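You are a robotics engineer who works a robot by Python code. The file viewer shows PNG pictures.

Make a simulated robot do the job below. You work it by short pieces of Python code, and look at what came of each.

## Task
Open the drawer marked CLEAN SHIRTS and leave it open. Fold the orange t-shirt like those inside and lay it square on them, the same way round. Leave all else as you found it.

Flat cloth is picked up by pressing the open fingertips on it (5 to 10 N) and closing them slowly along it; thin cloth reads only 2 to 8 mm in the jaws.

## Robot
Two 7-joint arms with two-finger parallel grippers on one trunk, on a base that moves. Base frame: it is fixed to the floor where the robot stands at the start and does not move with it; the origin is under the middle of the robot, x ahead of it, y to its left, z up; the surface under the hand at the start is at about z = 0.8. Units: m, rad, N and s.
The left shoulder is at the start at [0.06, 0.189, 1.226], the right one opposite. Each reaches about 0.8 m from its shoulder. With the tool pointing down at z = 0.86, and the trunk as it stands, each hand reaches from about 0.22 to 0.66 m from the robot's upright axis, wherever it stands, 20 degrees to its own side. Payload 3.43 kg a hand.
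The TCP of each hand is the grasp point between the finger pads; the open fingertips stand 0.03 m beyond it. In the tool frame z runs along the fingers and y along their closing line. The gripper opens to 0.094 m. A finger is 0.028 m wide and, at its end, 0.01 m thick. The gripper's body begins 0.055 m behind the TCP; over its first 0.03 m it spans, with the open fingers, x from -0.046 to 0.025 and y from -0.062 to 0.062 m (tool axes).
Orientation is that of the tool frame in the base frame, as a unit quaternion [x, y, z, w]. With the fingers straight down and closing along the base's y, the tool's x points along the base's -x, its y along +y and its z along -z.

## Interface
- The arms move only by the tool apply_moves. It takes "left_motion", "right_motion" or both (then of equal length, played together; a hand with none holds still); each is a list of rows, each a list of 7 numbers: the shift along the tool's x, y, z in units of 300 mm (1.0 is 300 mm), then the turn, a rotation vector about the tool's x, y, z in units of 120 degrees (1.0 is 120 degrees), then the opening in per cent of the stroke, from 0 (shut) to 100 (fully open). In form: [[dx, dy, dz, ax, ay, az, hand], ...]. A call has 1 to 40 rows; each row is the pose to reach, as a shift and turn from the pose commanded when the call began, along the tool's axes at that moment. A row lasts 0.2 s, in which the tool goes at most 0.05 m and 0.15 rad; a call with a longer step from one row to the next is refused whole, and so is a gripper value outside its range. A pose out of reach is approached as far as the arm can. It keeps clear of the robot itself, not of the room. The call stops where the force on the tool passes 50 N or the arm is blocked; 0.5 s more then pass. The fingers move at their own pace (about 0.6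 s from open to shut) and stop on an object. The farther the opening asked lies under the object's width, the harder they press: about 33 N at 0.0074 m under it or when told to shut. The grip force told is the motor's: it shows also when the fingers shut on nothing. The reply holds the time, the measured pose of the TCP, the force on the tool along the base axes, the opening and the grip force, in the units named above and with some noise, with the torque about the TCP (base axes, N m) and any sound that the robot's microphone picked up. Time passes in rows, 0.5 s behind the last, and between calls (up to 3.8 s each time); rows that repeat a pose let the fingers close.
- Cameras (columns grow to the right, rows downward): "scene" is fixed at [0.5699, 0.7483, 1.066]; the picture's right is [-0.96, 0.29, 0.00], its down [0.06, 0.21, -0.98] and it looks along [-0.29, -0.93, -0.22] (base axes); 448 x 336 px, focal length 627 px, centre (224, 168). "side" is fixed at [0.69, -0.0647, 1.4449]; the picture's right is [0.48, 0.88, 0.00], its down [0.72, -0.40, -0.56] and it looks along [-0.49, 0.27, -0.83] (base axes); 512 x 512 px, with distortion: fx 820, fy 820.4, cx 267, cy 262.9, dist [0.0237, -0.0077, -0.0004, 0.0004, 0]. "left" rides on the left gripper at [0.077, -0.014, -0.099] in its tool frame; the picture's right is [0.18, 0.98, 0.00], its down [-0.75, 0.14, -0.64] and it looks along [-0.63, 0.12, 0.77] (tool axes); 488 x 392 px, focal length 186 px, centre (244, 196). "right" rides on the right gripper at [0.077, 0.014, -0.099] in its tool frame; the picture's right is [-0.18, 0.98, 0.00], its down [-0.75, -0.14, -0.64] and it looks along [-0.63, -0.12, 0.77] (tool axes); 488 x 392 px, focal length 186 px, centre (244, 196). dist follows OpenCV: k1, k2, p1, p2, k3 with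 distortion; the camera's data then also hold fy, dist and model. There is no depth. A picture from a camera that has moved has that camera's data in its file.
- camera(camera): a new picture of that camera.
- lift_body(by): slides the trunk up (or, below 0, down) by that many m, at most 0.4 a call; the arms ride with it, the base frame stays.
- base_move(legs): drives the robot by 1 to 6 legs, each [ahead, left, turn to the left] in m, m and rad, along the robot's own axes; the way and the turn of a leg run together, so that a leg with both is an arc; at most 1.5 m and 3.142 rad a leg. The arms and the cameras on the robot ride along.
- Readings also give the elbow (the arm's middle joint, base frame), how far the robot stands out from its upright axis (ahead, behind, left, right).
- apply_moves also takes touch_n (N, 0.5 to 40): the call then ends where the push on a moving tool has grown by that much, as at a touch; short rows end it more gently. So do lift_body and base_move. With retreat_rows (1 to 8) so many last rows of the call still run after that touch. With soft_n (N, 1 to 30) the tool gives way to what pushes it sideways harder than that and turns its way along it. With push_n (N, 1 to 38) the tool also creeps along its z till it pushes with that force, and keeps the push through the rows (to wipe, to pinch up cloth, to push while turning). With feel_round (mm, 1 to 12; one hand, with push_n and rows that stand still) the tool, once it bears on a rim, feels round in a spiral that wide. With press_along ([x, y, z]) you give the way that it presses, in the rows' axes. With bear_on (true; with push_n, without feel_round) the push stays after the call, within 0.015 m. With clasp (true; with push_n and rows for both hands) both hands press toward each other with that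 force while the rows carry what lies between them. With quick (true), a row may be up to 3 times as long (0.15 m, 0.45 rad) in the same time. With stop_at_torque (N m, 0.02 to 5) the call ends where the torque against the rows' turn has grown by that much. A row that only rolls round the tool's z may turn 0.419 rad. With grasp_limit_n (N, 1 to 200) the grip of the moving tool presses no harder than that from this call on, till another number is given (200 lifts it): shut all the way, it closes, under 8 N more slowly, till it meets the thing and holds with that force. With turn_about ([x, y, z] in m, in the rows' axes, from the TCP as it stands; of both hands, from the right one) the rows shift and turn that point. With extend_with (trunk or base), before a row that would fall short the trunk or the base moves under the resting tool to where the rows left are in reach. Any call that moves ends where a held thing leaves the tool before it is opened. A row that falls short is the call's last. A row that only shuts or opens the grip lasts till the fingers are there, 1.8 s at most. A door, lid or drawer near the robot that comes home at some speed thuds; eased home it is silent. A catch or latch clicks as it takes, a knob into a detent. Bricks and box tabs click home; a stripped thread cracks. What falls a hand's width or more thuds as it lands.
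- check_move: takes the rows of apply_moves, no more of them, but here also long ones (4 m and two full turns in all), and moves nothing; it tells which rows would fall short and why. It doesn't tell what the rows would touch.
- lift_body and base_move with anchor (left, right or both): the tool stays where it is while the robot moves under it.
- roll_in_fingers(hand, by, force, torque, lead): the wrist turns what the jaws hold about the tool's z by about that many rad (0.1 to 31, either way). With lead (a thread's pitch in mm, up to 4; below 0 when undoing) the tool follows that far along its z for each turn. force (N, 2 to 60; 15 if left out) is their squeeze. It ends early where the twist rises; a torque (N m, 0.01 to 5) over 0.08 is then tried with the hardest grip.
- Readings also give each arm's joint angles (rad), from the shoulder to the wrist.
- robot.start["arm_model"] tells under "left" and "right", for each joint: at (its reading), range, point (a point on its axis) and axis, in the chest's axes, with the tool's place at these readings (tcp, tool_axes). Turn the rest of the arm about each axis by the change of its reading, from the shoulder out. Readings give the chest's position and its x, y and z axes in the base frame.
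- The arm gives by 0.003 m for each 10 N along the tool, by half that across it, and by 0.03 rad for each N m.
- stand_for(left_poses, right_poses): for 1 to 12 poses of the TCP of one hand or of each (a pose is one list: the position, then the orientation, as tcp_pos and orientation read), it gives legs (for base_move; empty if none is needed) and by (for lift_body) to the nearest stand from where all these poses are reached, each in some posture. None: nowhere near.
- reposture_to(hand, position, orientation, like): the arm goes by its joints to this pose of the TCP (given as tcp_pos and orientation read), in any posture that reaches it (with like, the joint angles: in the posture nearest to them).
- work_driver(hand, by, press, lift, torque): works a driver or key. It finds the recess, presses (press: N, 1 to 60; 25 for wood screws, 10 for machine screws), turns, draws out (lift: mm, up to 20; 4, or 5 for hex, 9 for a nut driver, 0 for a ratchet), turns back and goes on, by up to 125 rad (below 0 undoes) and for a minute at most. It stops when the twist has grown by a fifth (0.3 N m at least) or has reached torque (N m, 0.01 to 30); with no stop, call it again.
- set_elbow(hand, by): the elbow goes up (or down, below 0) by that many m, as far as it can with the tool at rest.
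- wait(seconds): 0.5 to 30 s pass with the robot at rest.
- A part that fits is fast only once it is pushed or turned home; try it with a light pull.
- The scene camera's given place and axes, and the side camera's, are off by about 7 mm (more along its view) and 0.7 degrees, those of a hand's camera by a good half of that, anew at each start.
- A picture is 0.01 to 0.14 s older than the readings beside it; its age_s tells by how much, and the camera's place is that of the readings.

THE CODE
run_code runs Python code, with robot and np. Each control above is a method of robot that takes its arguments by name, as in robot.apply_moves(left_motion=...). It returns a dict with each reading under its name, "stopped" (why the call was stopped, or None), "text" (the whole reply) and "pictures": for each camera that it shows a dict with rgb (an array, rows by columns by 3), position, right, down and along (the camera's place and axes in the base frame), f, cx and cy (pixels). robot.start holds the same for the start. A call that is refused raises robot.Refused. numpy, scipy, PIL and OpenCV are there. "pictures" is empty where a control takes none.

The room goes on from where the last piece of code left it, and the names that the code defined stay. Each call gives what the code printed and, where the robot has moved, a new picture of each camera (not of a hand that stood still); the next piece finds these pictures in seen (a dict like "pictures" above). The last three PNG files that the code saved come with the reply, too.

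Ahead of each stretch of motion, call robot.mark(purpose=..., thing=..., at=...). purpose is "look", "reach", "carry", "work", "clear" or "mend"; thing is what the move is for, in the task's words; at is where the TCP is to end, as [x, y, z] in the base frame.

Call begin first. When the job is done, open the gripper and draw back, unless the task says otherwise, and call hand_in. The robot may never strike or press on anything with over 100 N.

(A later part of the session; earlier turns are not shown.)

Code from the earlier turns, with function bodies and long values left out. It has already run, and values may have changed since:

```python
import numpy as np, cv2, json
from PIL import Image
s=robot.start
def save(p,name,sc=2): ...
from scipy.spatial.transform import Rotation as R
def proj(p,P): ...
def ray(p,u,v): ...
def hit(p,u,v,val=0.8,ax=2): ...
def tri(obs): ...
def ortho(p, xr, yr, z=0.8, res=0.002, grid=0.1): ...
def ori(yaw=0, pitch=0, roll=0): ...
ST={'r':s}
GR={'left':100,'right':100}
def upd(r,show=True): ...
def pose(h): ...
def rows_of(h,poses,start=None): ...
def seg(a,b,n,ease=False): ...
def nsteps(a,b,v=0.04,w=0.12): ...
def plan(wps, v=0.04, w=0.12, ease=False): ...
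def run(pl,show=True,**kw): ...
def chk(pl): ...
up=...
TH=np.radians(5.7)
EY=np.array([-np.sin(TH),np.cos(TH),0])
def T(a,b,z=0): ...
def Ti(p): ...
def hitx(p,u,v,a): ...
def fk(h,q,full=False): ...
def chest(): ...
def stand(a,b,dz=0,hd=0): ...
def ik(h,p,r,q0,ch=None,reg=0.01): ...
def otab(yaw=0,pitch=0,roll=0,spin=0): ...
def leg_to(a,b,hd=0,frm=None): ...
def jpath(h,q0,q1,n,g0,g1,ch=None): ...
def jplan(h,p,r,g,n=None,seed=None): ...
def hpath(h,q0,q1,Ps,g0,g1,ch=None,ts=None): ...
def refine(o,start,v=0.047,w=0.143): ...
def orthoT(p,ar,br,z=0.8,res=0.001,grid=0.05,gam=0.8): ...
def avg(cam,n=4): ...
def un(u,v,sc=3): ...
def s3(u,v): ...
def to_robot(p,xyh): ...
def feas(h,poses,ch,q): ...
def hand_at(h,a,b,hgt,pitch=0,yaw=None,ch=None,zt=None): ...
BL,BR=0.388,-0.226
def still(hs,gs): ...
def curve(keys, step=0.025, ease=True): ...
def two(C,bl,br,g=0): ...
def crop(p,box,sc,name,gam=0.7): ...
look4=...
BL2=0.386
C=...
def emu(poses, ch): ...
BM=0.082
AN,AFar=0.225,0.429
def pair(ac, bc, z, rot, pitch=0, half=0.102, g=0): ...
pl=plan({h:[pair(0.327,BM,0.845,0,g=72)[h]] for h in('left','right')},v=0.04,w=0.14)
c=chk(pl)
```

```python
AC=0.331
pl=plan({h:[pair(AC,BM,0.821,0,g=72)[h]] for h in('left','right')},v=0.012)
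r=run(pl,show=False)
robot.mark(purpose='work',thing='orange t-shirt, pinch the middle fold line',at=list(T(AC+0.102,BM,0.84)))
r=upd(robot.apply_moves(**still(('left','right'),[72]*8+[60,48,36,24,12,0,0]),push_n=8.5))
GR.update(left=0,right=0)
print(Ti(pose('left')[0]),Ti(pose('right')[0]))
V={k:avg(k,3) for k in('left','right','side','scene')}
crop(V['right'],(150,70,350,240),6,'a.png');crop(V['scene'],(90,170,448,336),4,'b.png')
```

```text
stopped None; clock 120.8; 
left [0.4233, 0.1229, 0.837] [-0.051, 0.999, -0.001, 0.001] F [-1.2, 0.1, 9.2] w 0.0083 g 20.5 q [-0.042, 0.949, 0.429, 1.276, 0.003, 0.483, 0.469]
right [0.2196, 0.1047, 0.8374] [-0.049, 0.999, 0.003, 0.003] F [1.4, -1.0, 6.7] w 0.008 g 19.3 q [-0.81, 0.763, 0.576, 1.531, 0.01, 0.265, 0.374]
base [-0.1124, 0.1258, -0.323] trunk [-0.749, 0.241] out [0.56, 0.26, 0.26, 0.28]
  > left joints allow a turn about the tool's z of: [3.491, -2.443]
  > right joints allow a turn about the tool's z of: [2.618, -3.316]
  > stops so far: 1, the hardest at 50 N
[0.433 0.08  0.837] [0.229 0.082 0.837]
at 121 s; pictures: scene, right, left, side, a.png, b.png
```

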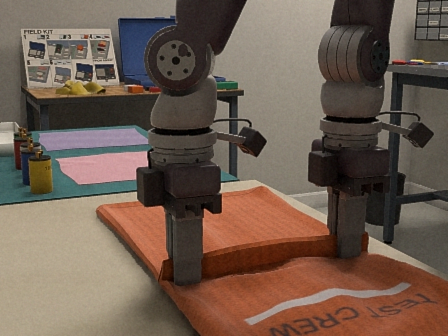

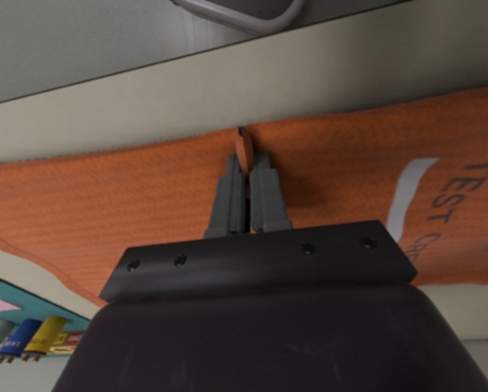

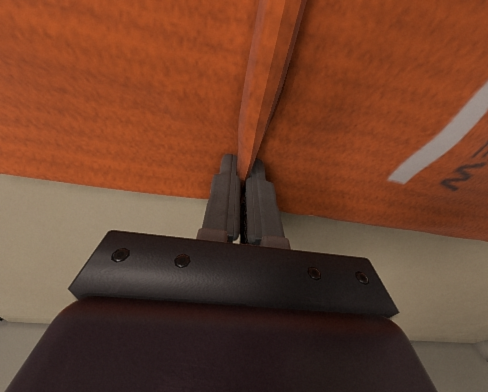

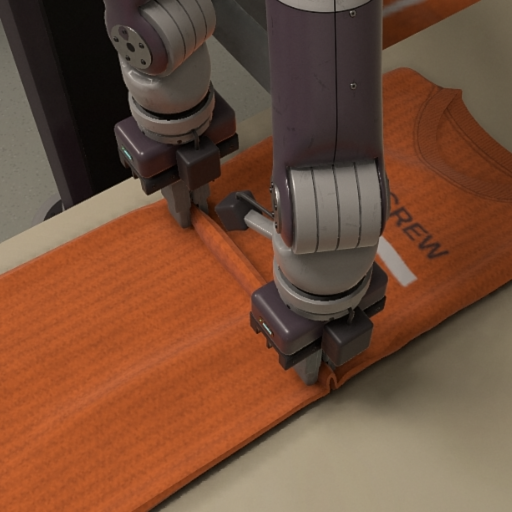

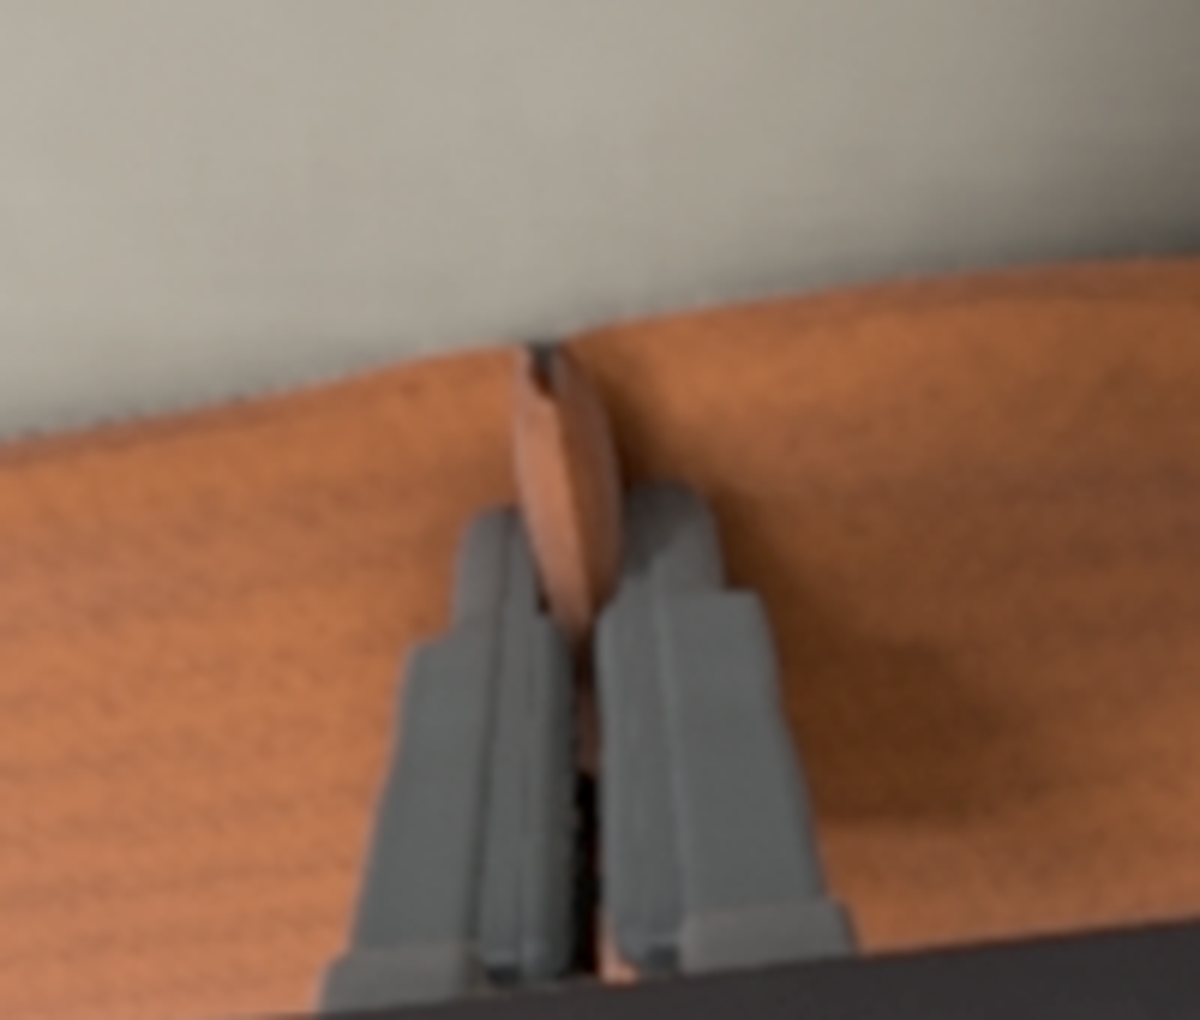

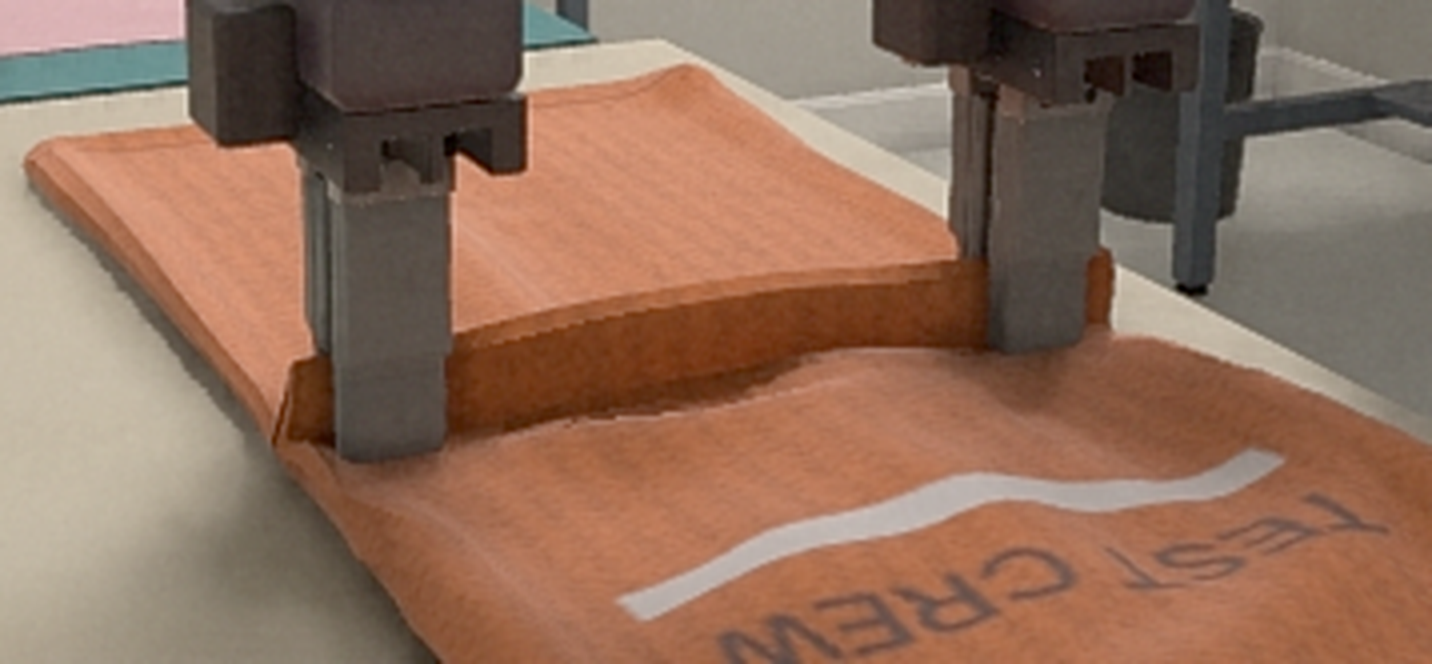

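```python
robot.mark(purpose='work',thing='orange t-shirt, fold in half',at=list(T(AC+0.102,BM,1.20)))
r=upd(robot.lift_body(by=0.19))
V=avg('scene',2); up(V,'a.png',2,False)
if not r['stopped']:
    pl=plan({h:[pair(AC,BM,1.175,0,half=0.103)[h]] for h in('left','right')},v=0.02,ease=True);c=chk(pl)
    if 'short' not in c['text']:
        r=run(pl)
        V={k:avg(k,3) for k in('left','right','side','scene')}
        up(V['scene'],'b.png',3,False);crop(V['right'],(150,40,350,240),6,'c.png')
```

```text
stopped None; clock 123.8; 
left [0.4234, 0.1232, 1.0224] [-0.051, 0.999, -0.001, 0.0] F [-0.3, -0.3, -0.5] w 0.0083 g 19.6 q [-0.044, 0.955, 0.422, 1.285, 0.003, 0.476, 0.469]
right [0.2195, 0.1046, 1.024] [-0.049, 0.999, 0.002, 0.001] F [0.3, -0.5, -0.5] w 0.008 g 19.4 q [-0.812, 0.773, 0.56, 1.543, 0.009, 0.26, 0.379]
base [-0.1124, 0.1258, -0.323] trunk [-0.939, 0.051] out [0.56, 0.26, 0.26, 0.28]
  > stops so far: 1, the hardest at 50 N
10 rows: every row is in reach
stopped None; clock 126.7; 
left [0.4231, 0.1263, 1.2059] [-0.051, 0.999, -0.001, -0.001] F [0.0, -0.1, -1.0] w 0.0083 g 19.4 q [-0.037, 0.555, 0.319, 1.466, 0.003, 0.801, 0.463]
right [0.2196, 0.1039, 1.2052] [-0.05, 0.999, 0.0, -0.003] F [-0.1, -0.6, -0.3] w 0.008 g 19.2 q [-0.81, 0.351, 0.403, 1.74, 0.003, 0.653, 0.38]
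base [-0.1124, 0.1258, -0.323] trunk [-0.939, 0.051] out [0.56, 0.26, 0.26, 0.28]
  > left joints allow a turn about the tool's z of: [3.491, -2.443]
  > right joints allow a turn about the tool's z of: [2.618, -3.316]
  > stops so far: 1, the hardest at 50 N
at 128 s; pictures: scene, right, left, side, a.png, b.png, c.png
```

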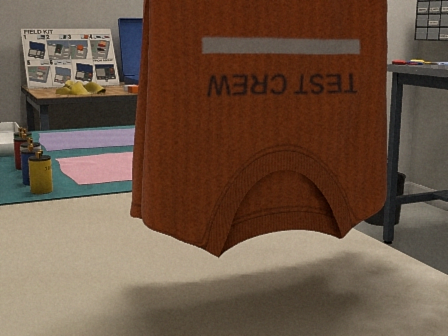

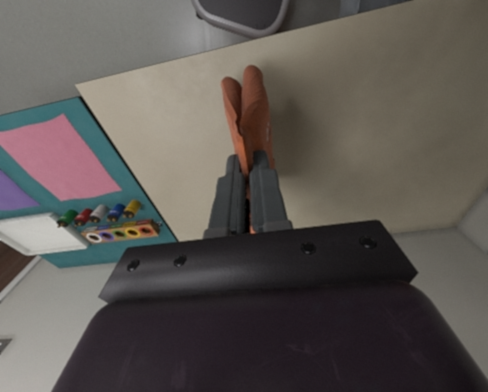

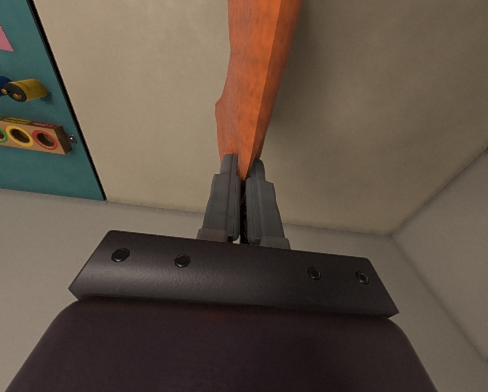

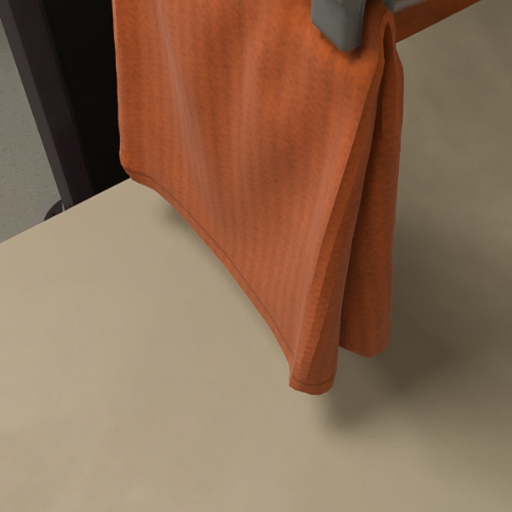

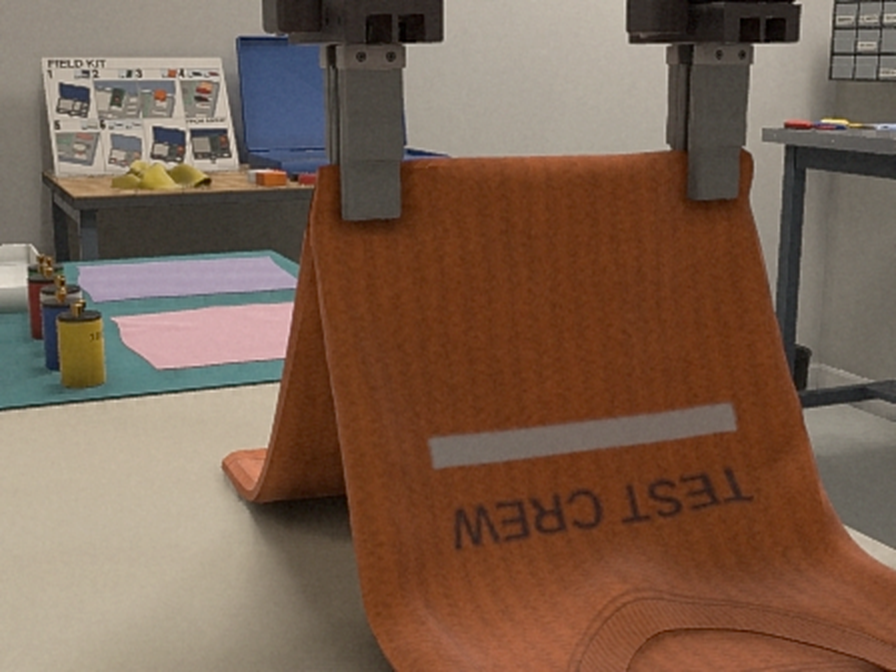

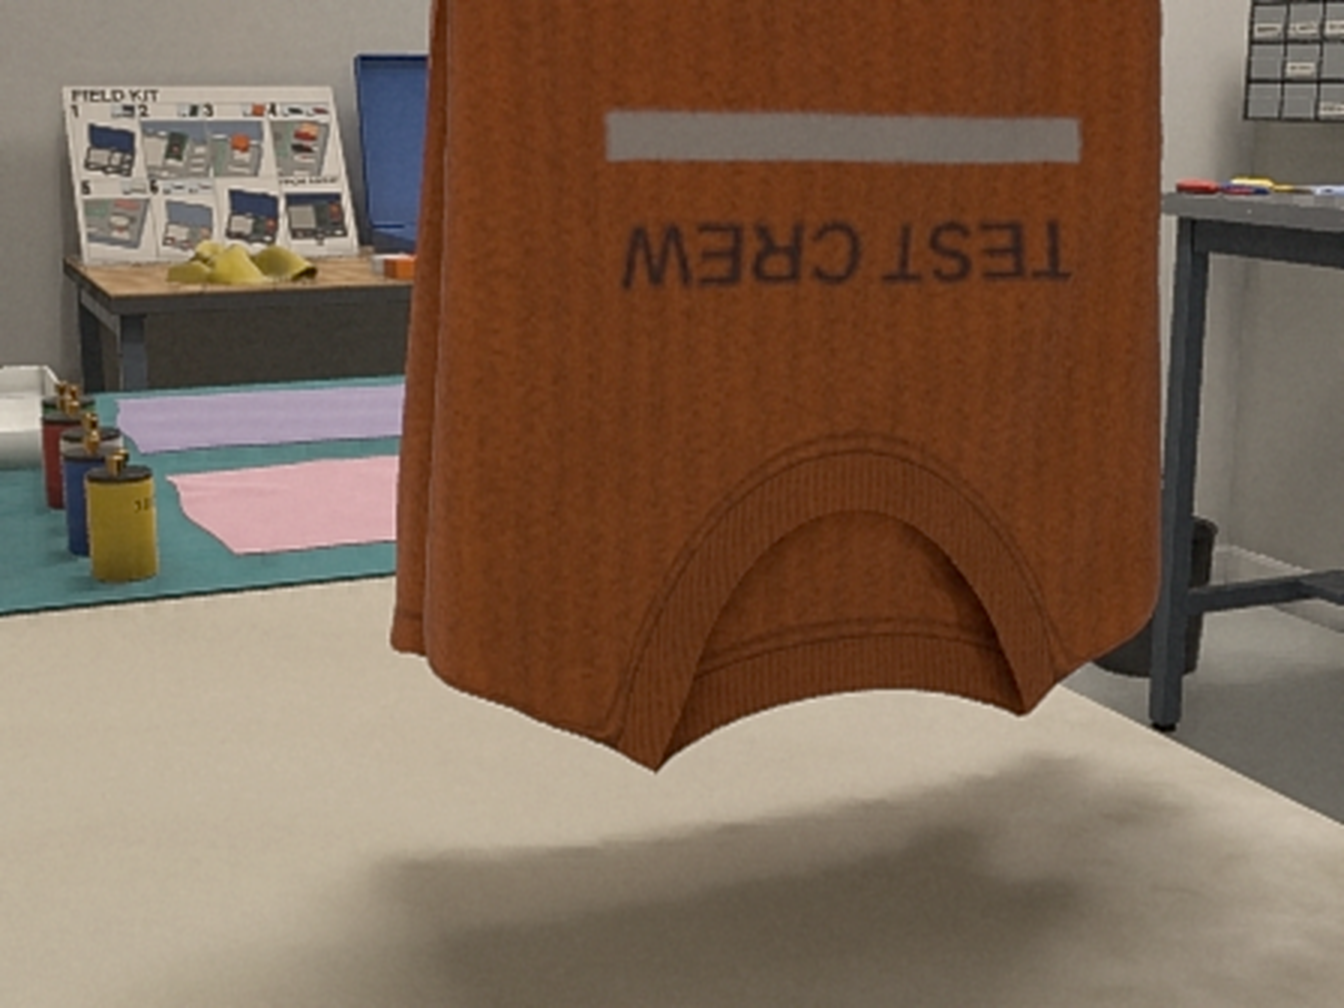

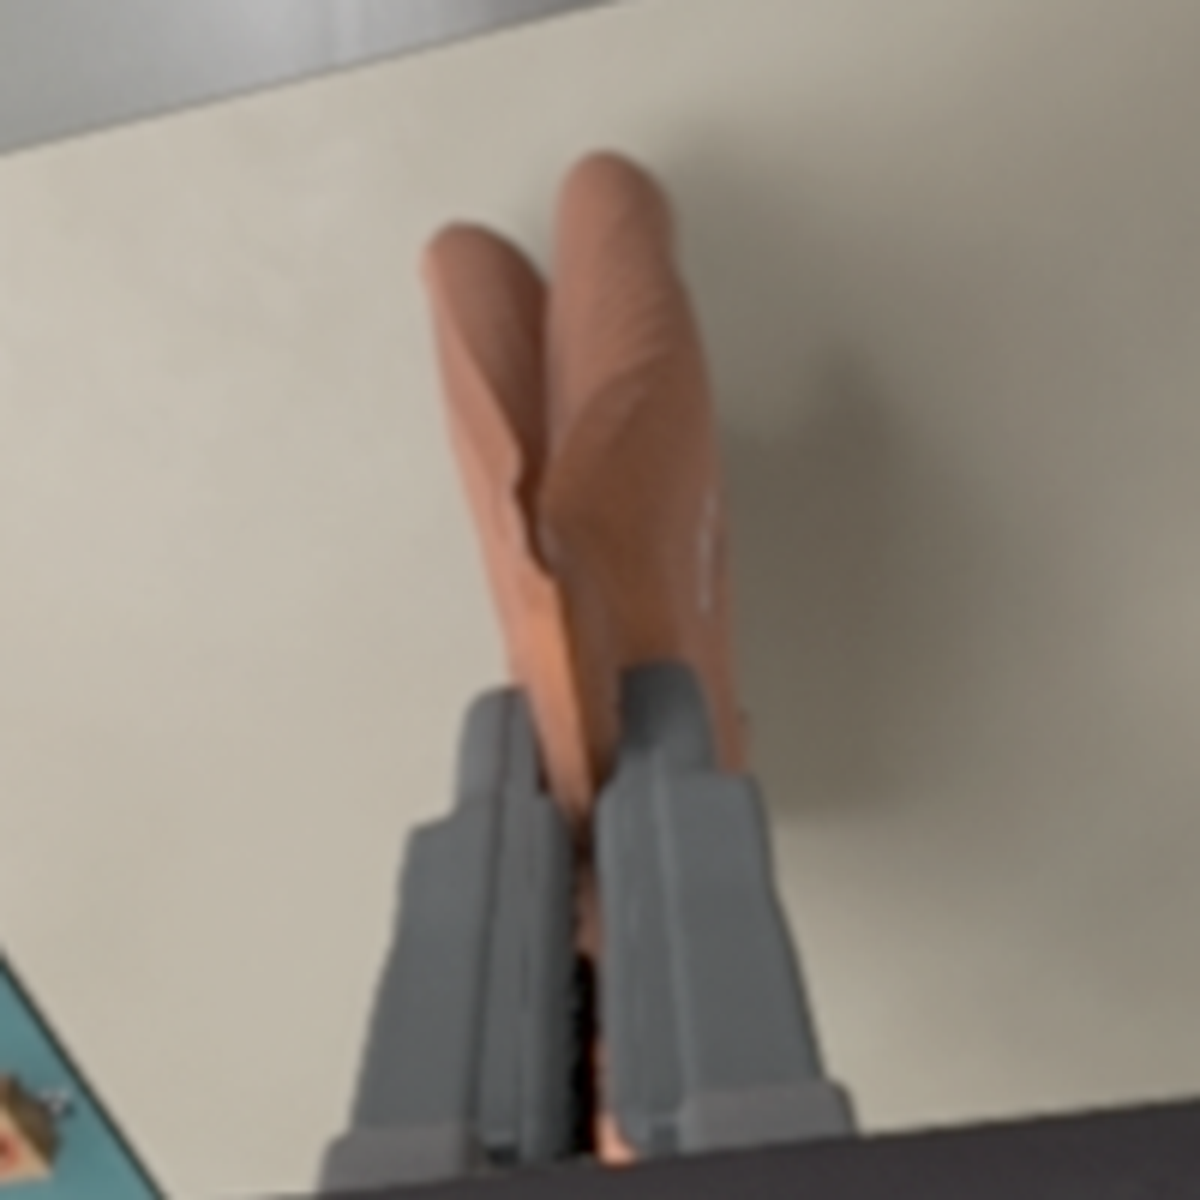

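```python
x,y,hd=ST['r']['robot x, y, heading']; hrel=np.degrees(hd-TH); bnow=Ti([x,y,0]); print(hrel,bnow,chest()[0])
SA,SB=-0.48,0.455; BS=0.594
rel=np.array([-0.235-SA,BS-SB]); ca,sa=np.cos(np.radians(hrel)),np.sin(np.radians(hrel))
cen=bnow[:2]+np.array([ca*rel[0]-sa*rel[1],sa*rel[0]+ca*rel[1]]); print(cen)
n=14; pl={'left':[],'right':[]}
for i in range(1,n+1):
    t=i/n; t=0.4*t+0.6*t*t*(3-2*t)
    o=pair(AC+(cen[0]-AC)*t,BM+(cen[1]-BM)*t,1.175,(90+hrel)*t,half=0.103)
    for h in o: pl[h].append(o[h])
c=chk(pl); plturn=pl
LAY=[(-0.235,1.06,0),(-0.24,1.01,2),(-0.17,0.955,8),(-0.05,0.85,17),(0.05,0.762,25),(0.095,0.724,29),(0.115,0.709,30)]
for dz in(0.02,-0.03):
    ch=stand(SA,SB,dz); C=curve(LAY,step=0.06,ease=False)
    for h in('left','right'):
        o,qs=feas(h,[pair(a,BS,z,90,p,0.103)[h][:2] for a,z,p in C],ch,ST['r'][h+'_joint angles']); print(dz,h,o); print(qs[::2])
```

```text
-24.20653678272559 [-0.099  0.136  0.   ] [-0.111  0.126  1.364]
[0.181 0.163]
14 rows: every row is in reach
0.02 left [0.0, 0.0, 0.0, 0.0, 0.0, 0.0, 0.0, 0.0, 0.0]
[[ 0.305  0.009  0.67   2.394  0.398  0.033  0.869]
 [ 0.226 -0.087  1.34   1.663  0.597  0.07   0.753]
 [ 0.181  0.219  1.612  0.973  0.714  0.078  0.685]
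 [ 0.151  0.802  1.493  0.391  0.797  0.083  0.637]
 [ 0.128  1.505  0.862  0.193  0.804  0.09   0.658]]
0.02 right [0.0, 0.0, 0.0, 0.0, 0.0, 0.0, 0.0, 0.0, 0.0]
[[-0.918  0.238  0.544  2.07  -0.124  0.268 -0.533]
 [-0.764  0.351  0.887  1.614 -0.627  0.204 -0.198]
 [-0.651  0.607  1.079  1.093 -0.907  0.218 -0.044]
 [-0.565  1.07   0.943  0.658 -1.038  0.246 -0.018]
 [-0.494  1.838  0.211  0.413 -0.862  0.318 -0.298]]
-0.03 left [0.0, 0.0, 0.0, 0.0, 0.0, 0.0, 0.0, 0.0, 0.0]
[[ 0.305 -0.139  0.521  2.464  0.052  0.259  1.216]
 [ 0.226 -0.065  1.022  1.926  0.404  0.099  0.947]
 [ 0.181  0.097  1.44   1.251  0.598  0.091  0.802]
 [ 0.151  0.565  1.505  0.605  0.714  0.091  0.72 ]
 [ 0.128  1.224  1.085  0.245  0.755  0.095  0.708]]
-0.03 right [0.0, 0.0, 0.0, 0.0, 0.0, 0.0, 0.0, 0.0, 0.0]
[[-0.918  0.106  0.485  2.094 -0.077  0.435 -0.583]
 [-0.764  0.309  0.675  1.801 -0.48   0.261 -0.349]
 [-0.651  0.51   0.93   1.319 -0.837  0.231 -0.116]
 [-0.565  0.885  0.943  0.842 -1.031  0.247 -0.025]
 [-0.494  1.498  0.496  0.52  -0.999  0.286 -0.154]]
at 128 s; pictures: scene, side
```

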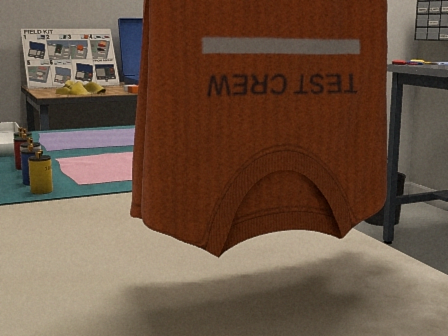

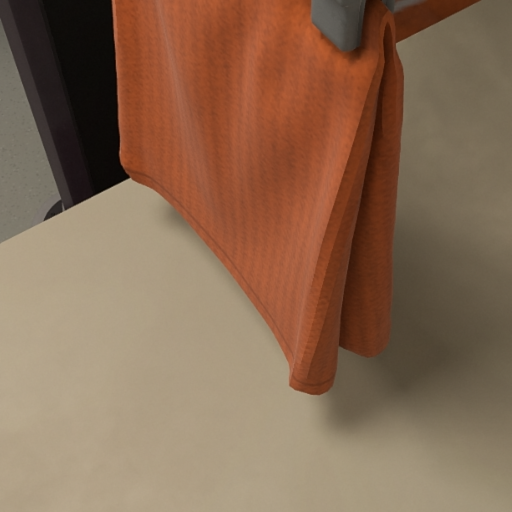

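```python
pl={'left':[],'right':[]}
for i in range(1,n+1):
    t=i/n; t=0.4*t+0.6*t*t*(3-2*t)
    o=pair(AC+(cen[0]-AC)*t,BM+(cen[1]-BM)*t,1.175+0.03*t,(90+hrel)*t,half=0.103)
    for h in o: pl[h].append(o[h])
c=chk(pl)
if 'short' not in c['text']:
    robot.mark(purpose='carry',thing='orange t-shirt',at=list(T(0.10,0.697,0.735)))
    r=run(pl)
    def pairs(C,b,half=0.103,g=0):
        o=[pair(c[0],b,c[1],90,c[2],half,g if len(c)<4 else c[3]) for c in C]; return {h:[x[h] for x in o] for h in('left','right')}
    ch=stand(SA,SB,chest()[0][2]-0.195-1.2256)
    pp=pairs(curve(LAY[1:],step=0.025),BS); c=chk({h:emu(pp[h],ch) for h in pp})
```

```text
14 rows: every row is in reach
stopped None; clock 131.5; 
left [0.1964, 0.2765, 1.2341] [-0.584, 0.812, -0.002, 0.001] F [0.1, -0.5, -0.7] w 0.008 g 18.7 q [0.284, -0.236, 0.517, 2.403, 0.005, 0.45, 1.285]
right [0.1309, 0.0825, 1.2349] [-0.586, 0.81, -0.001, 0.0] F [0.0, -0.4, -0.9] w 0.0077 g 18.7 q [-0.887, 0.042, 0.48, 2.047, -0.003, 0.571, -0.689]
base [-0.1124, 0.1258, -0.323] trunk [-0.939, 0.051] out [0.3, 0.26, 0.29, 0.28]
  > left joints allow a turn about the tool's z of: [4.189, -1.745]
  > right joints allow a turn about the tool's z of: [3.665, -2.269]
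  > stops so far: 1, the hardest at 50 N
24 rows: every row is in reach
at 132 s; pictures: scene, right, left, side
```

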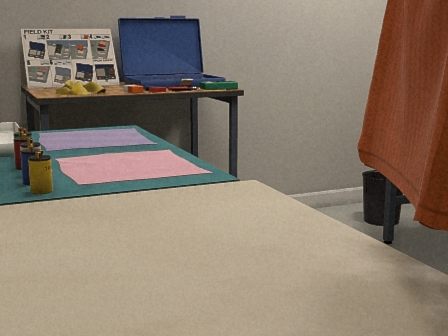

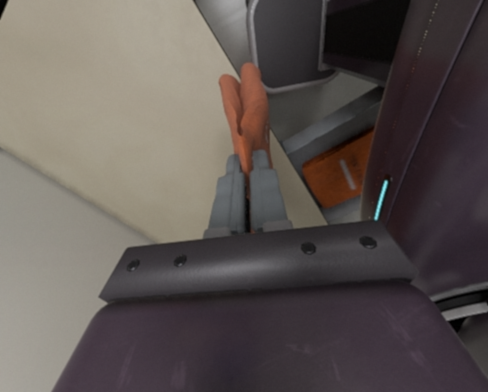

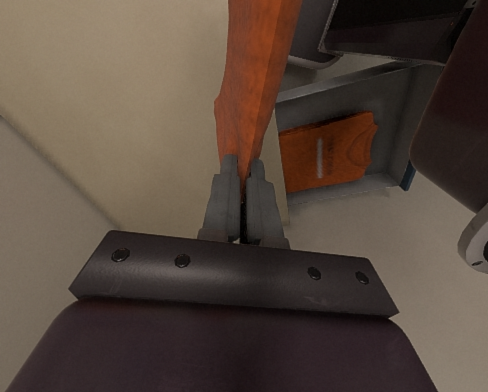

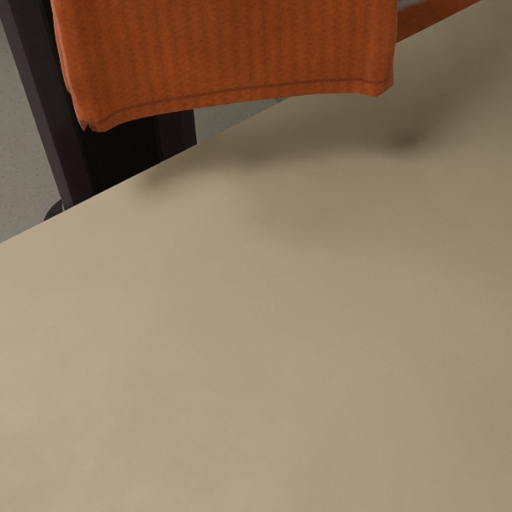

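```python
l1=leg_to(-0.49,0.14,0); g1=T(-0.49,0.14); l2=leg_to(SA,SB,0,frm=[g1[0],g1[1],TH]); print(l1,l2)
robot.mark(purpose='carry',thing='orange t-shirt',at=list(T(-0.235,0.697,1.235)))
r=upd(robot.base_move(legs=[l1,l2]))
print(Ti([*ST['r']['robot x, y, heading'][:2],0]),np.degrees(ST['r']['robot x, y, heading'][2]-TH),Ti(pose('left')[0]),Ti(pose('right')[0]))
if not r['stopped']:
    r=upd(robot.lift_body(by=-0.14))
    print(Ti(pose('left')[0]),Ti(pose('right')[0]))
    W={k:avg(k,4) for k in('left','right','side')}
    Image.fromarray(np.hstack([orthoT(W[k],(-0.4,0.25),(0.28,0.82),0.688) for k in('left','right','side')])).save('a.png')
    up(W['right'],'b.png',3,False)
```

```text
[-0.38559496224573, -0.0789177901622911, 0.42248376736367677] [0.009999999999999929, 0.315, 0.0]
stopped stopped in leg 1: the robot was blocked (base on something outside, behind, 0.63 m up); the commanded pose is now the measured one; clock 136.4; 
left [0.1464, 0.2925, 1.2343] [-0.602, 0.799, -0.001, 0.001] F [-0.1, -0.4, -0.8] w 0.008 g 18.6 q [0.29, -0.234, 0.517, 2.402, 0.007, 0.45, 1.278]
right [0.0899, 0.0954, 1.2351] [-0.604, 0.797, 0.0, 0.001] F [0.0, -0.6, -1.0] w 0.0077 g 19.2 q [-0.89, 0.044, 0.48, 2.044, -0.005, 0.572, -0.684]
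base [-0.1539, 0.1279, -0.279] trunk [-0.942, 0.048] out [0.3, 0.23, 0.29, 0.28]
  > stops so far: 2, the hardest at 50 N
  > stopped in leg 1: the robot was blocked (base on something outside, behind, 0.63 m up); the commanded pose is now the measured one
[-0.14   0.143  0.   ] -21.68552248414997 [0.175 0.277 1.234] [0.099 0.086 1.235]
at 136 s; pictures: scene, right, left, side
```

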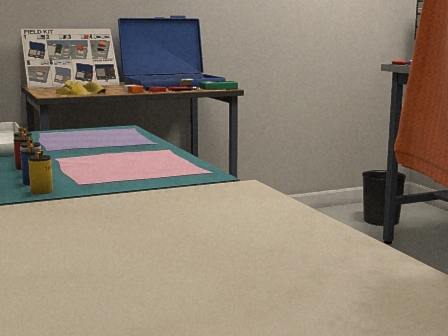

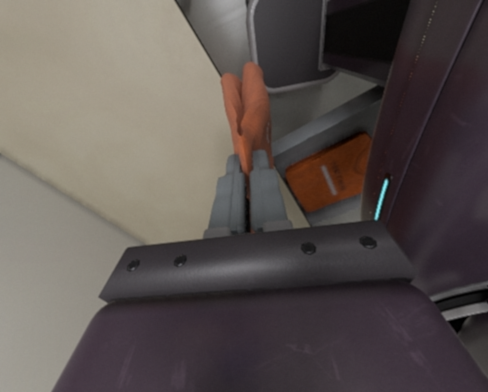

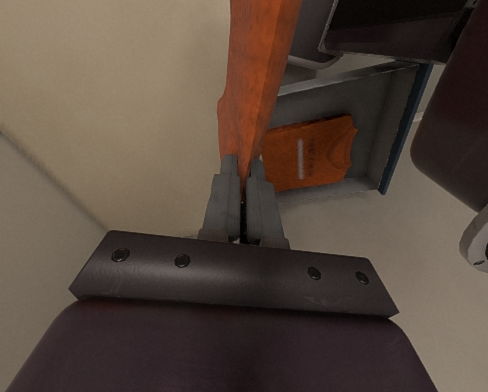

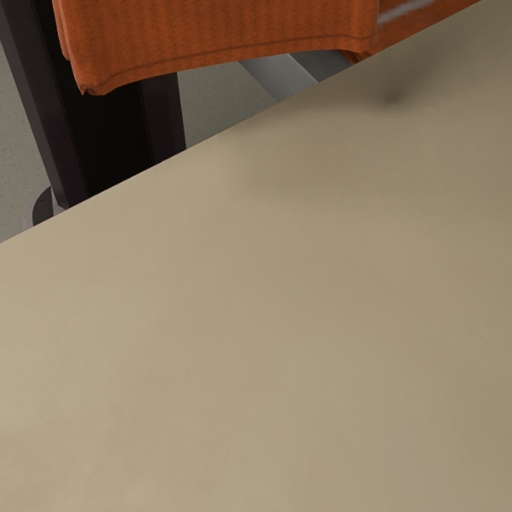

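```python
W={k:avg(k,3) for k in('left','right','side')}
xyh=ST['r']['robot x, y, heading']; Cc=to_robot(W['side'],xyh)
for x in(0.0,0.03,0.05,0.07,0.09): print(x,hit(Cc,186,147,x,0),hit(Cc,30,60,x,0),hit(Cc,62,207,x,0))
print('drawer corner in robot frame',R.from_euler('z',-xyh[2]).apply(T(-0.305,0.315)-[xyh[0],xyh[1],0]))
Image.fromarray(np.hstack([orthoT(W[k],(-0.4,0.25),(0.2,0.82),z) for k,z in(('left',0.688),('left',0.765),('right',0.688))])).save('a.png')
```

```text
0.0 [0.    0.118 0.502] [ 0.    -0.069  0.713] [-0.    -0.09   0.412]
0.03 [0.03  0.115 0.534] [ 0.03  -0.065  0.738] [ 0.03  -0.086  0.448]
0.05 [0.05  0.113 0.556] [ 0.05  -0.063  0.755] [ 0.05  -0.082  0.471]
0.07 [0.07  0.112 0.578] [ 0.07  -0.06   0.772] [ 0.07  -0.079  0.495]
0.09 [0.09 0.11 0.6 ] [ 0.09  -0.057  0.789] [ 0.09  -0.076  0.519]
drawer corner in robot frame [-0.217  0.099  0.   ]
at 136 s; pictures: a.png
```

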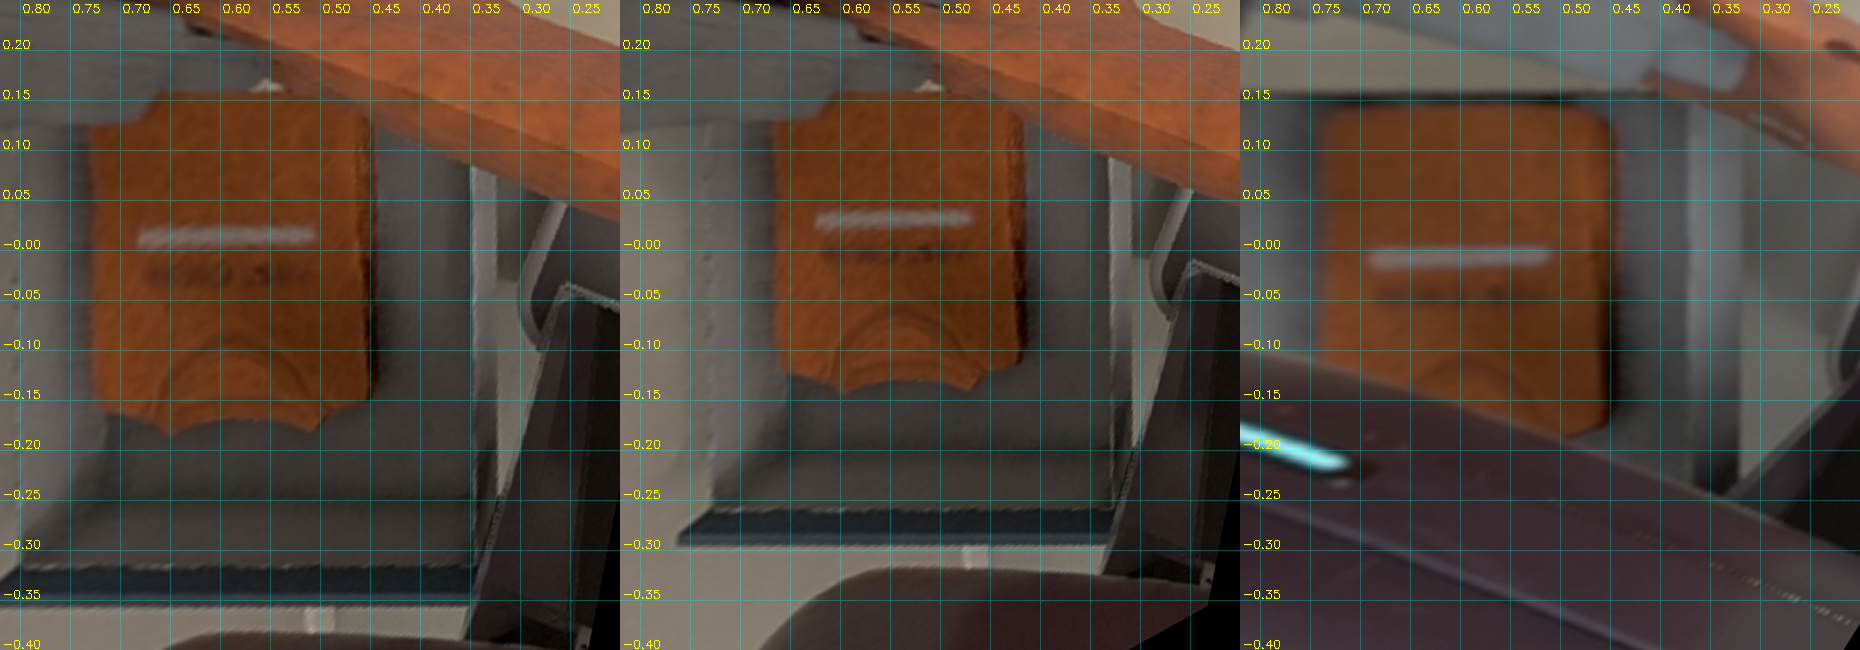

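```python
def fr(a,b): g=T(a,b); return [g[0],g[1],TH]
l1=leg_to(-0.135,0.09,0); l2=leg_to(-0.49,0.11,0,frm=fr(-0.135,0.09)); l3=leg_to(SA,SB,0,frm=fr(-0.49,0.11)); print(l1,l2,l3)
robot.mark(purpose='mend',thing='way round the open drawer',at=list(T(0.11,0.33,1.235)))
r=upd(robot.base_move(legs=[l1]))
if not r['stopped']:
    robot.mark(purpose='carry',thing='orange t-shirt',at=list(T(-0.235,0.697,1.235)))
    r=upd(robot.base_move(legs=[leg_to(-0.49,0.11,0),l3]))
print(Ti([*ST['r']['robot x, y, heading'][:2],0]),np.degrees(ST['r']['robot x, y, heading'][2]-TH),Ti(pose('left')[0]),Ti(pose('right')[0]))
if not r['stopped']:
    W0={k:avg(k,3) for k in('left','right','side')}
    r=upd(robot.lift_body(by=-0.14))
    print(Ti(pose('left')[0]),Ti(pose('right')[0]))
    W={k:avg(k,4) for k in('left','right','side')}
    Image.fromarray(np.hstack([orthoT(W[k],(-0.4,0.25),(0.28,0.82),0.688) for k in('left','right','side')])).save('a.png')
    up(W['right'],'b.png',3,False)
```

```text
[0.015316220842710629, -0.0508953341589107, 0.37848376736367684] [-0.355, 0.019999999999999993, 0.0] [0.009999999999999983, 0.3450000000000001, 0.0]
stopped None; clock 138.3; 
left [0.0731, 0.3424, 1.2339] [0.742, -0.67, 0.002, -0.001] F [0.4, -0.5, -0.8] w 0.008 g 19.2 q [0.283, -0.234, 0.517, 2.403, 0.005, 0.45, 1.285]
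right [0.0939, 0.1387, 1.2352] [0.744, -0.668, 0.002, -0.001] F [0.3, -0.2, -1.1] w 0.0077 g 18.2 q [-0.887, 0.042, 0.48, 2.047, -0.003, 0.571, -0.688]
base [-0.1437, 0.0771, 0.102] trunk [-0.942, 0.048] out [0.3, 0.26, 0.29, 0.28]
  > stops so far: 2, the hardest at 50 N
stopped None; clock 143.1; 
left [-0.3007, 0.6662, 1.2337] [0.74, -0.672, 0.002, -0.001] F [0.5, -0.4, -0.8] w 0.008 g 18.9 q [0.284, -0.234, 0.517, 2.403, 0.005, 0.45, 1.283]
right [-0.281, 0.4622, 1.2353] [0.743, -0.67, 0.001, 0.0] F [0.2, -0.2, -0.9] w 0.0077 g 18.9 q [-0.888, 0.042, 0.48, 2.047, -0.003, 0.572, -0.688]
base [-0.5229, 0.3981, 0.094] trunk [-0.942, 0.048] out [0.3, 0.26, 0.29, 0.28]
  > stops so far: 2, the hardest at 50 N
[-0.481  0.448  0.   ] -0.3141967257702617 [-0.233  0.693  1.234] [-0.234  0.488  1.235]
stopped None; clock 146.4; 
left [-0.301, 0.6647, 1.0942] [0.74, -0.672, 0.002, -0.001] F [0.0, -0.4, -0.8] w 0.008 g 18.6 q [0.283, -0.237, 0.517, 2.403, 0.005, 0.452, 1.285]
right [-0.2811, 0.4606, 1.0949] [0.743, -0.67, 0.001, -0.001] F [0.4, 0.1, -1.1] w 0.0077 g 18.7 q [-0.887, 0.038, 0.483, 2.046, -0.003, 0.572, -0.689]
base [-0.5229, 0.3981, 0.094] trunk [-0.802, 0.188] out [0.3, 0.26, 0.29, 0.28]
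  > stops so far: 2, the hardest at 50 N
[-0.233  0.691  1.094] [-0.234  0.486  1.095]
at 147 s; pictures: scene, right, left, side, a.png, b.png
```

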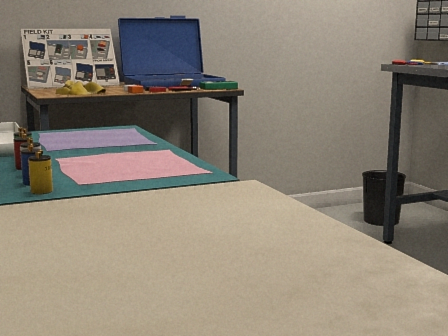

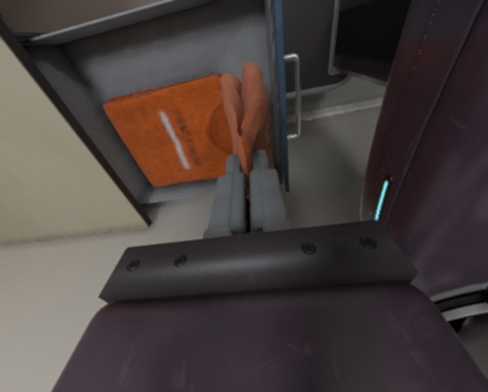

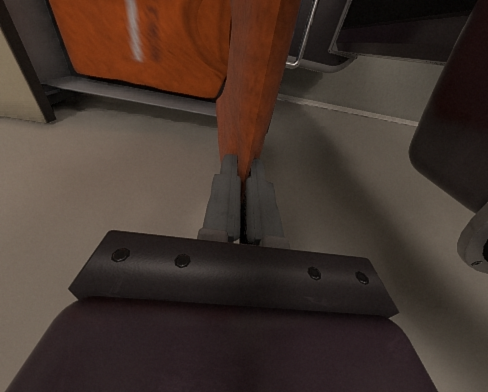

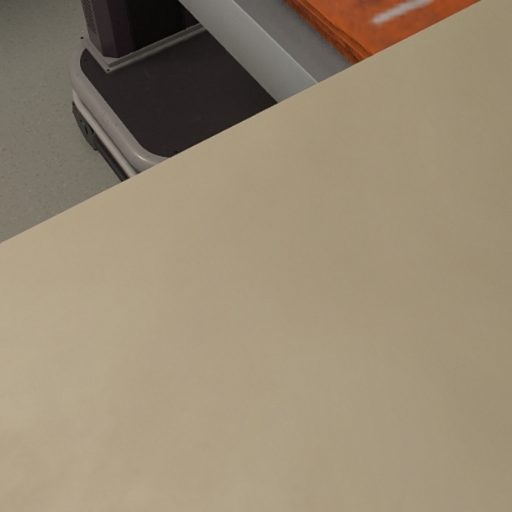

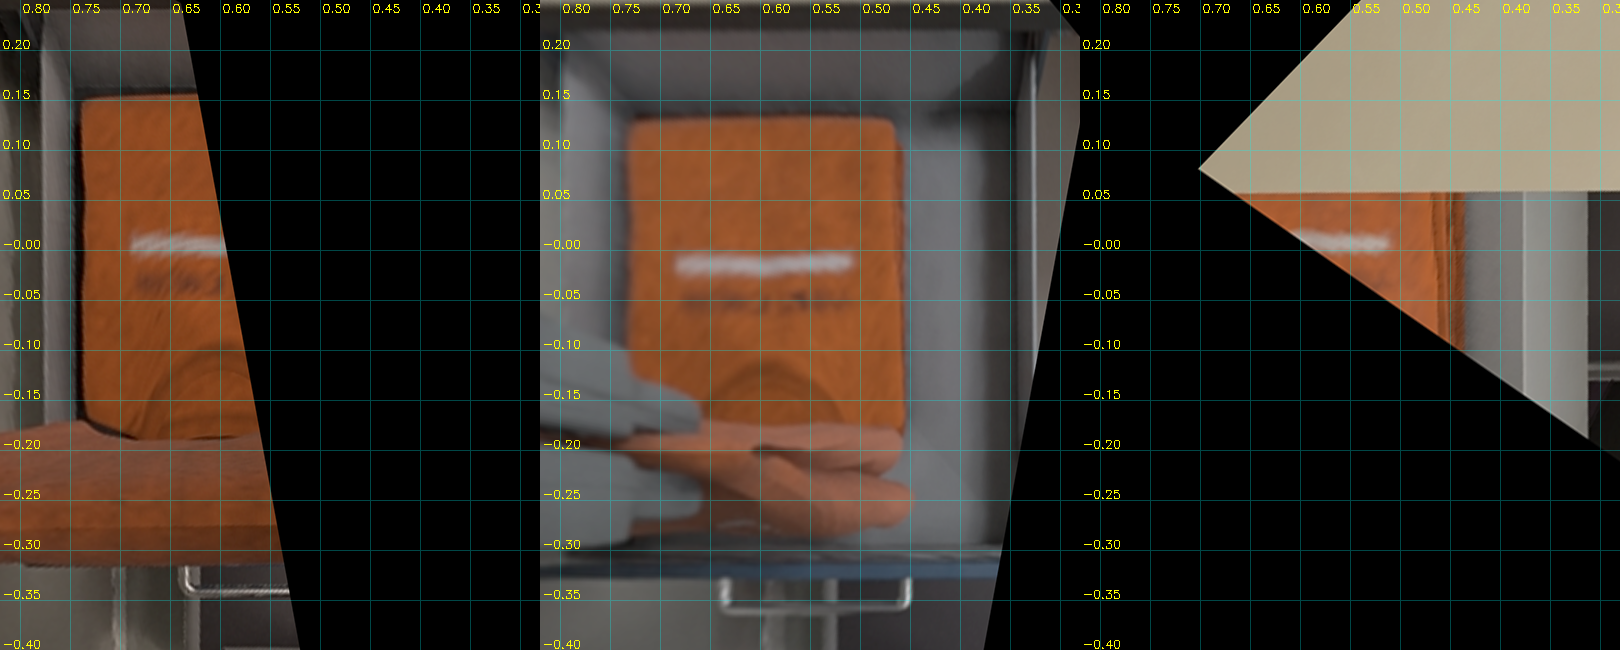

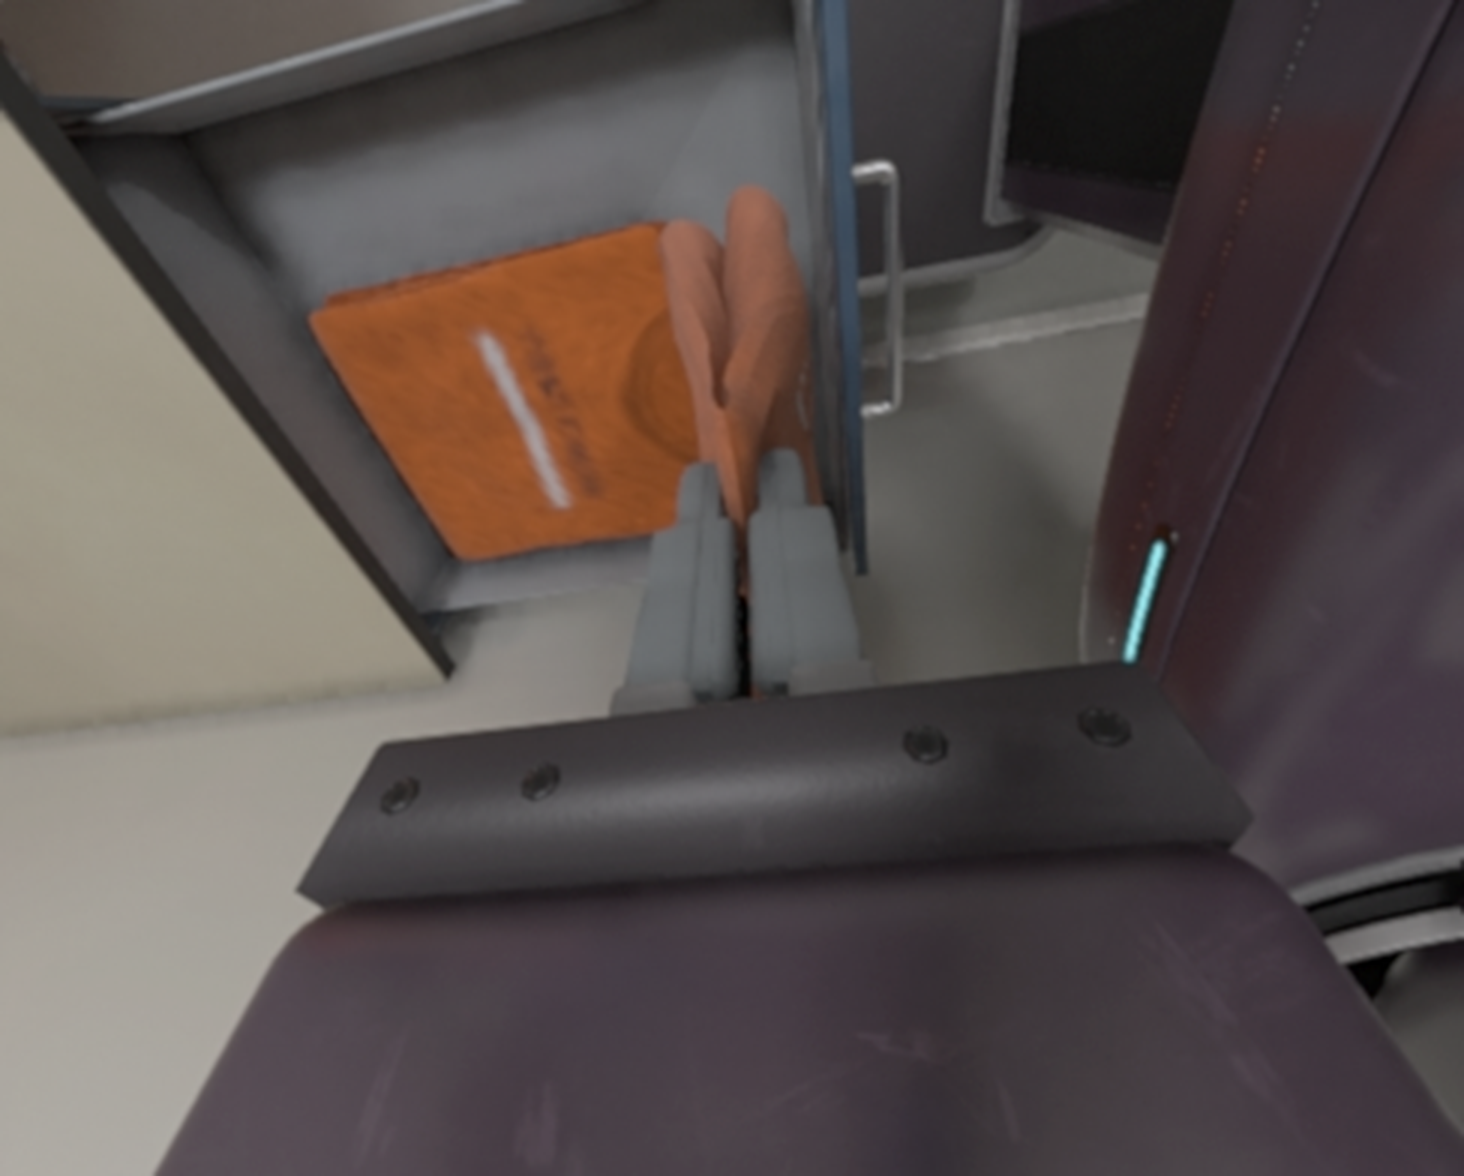

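```python
print('right cam table edge',[Ti(hit(W['right'],u/3,v/3,0.803)) for u,v in[(8,118),(200,362),(440,668)]])
print('left cam table edge',[Ti(hit(W['left'],u,v,0.803)) for u,v in[(1,25),(44,119)]])
print('right cam stack',[Ti(hit(W['right'],u/3,v/3,0.688)) for u,v in[(309,318),(462,560),(645,225),(672,528),(483,335),(565,507)]])
Image.fromarray(np.hstack([orthoT(W[k],(-0.1,0.3),(0.28,0.82),0.803) for k in('left','right')])).save('a.png')
BS=0.597
p=Ti(pose('left')[0]); 
LAY=[(p[0],p[2]-0.03,0),(-0.241,1.025,0),(-0.232,0.992,1),(-0.175,0.955,6),(-0.05,0.852,16),(0.05,0.768,25),(0.09,0.735,28)]
C=curve(LAY,step=0.02); pl=pairs(C,BS)
for h in pl:
    for i in range(3): pl[h][i]=(pl[h][i][0]-EY*0.008*(2-i)/3,*pl[h][i][1:])
c=chk(pl)
```

```text
right cam table edge [array([0.137, 0.337, 0.803]), array([0.135, 0.467, 0.803]), array([0.132, 0.784, 0.803])]
left cam table edge [array([0.157, 0.664, 0.803]), array([0.161, 0.809, 0.803])]
right cam stack [array([0.128, 0.469, 0.688]), array([0.125, 0.73 , 0.688]), array([-0.17 ,  0.456,  0.688]), array([-0.121,  0.73 ,  0.688]), array([-0.01 ,  0.508,  0.688]), array([-0.016,  0.684,  0.688])]
31 rows: every row is in reach
at 147 s; pictures: scene, side, a.png
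```

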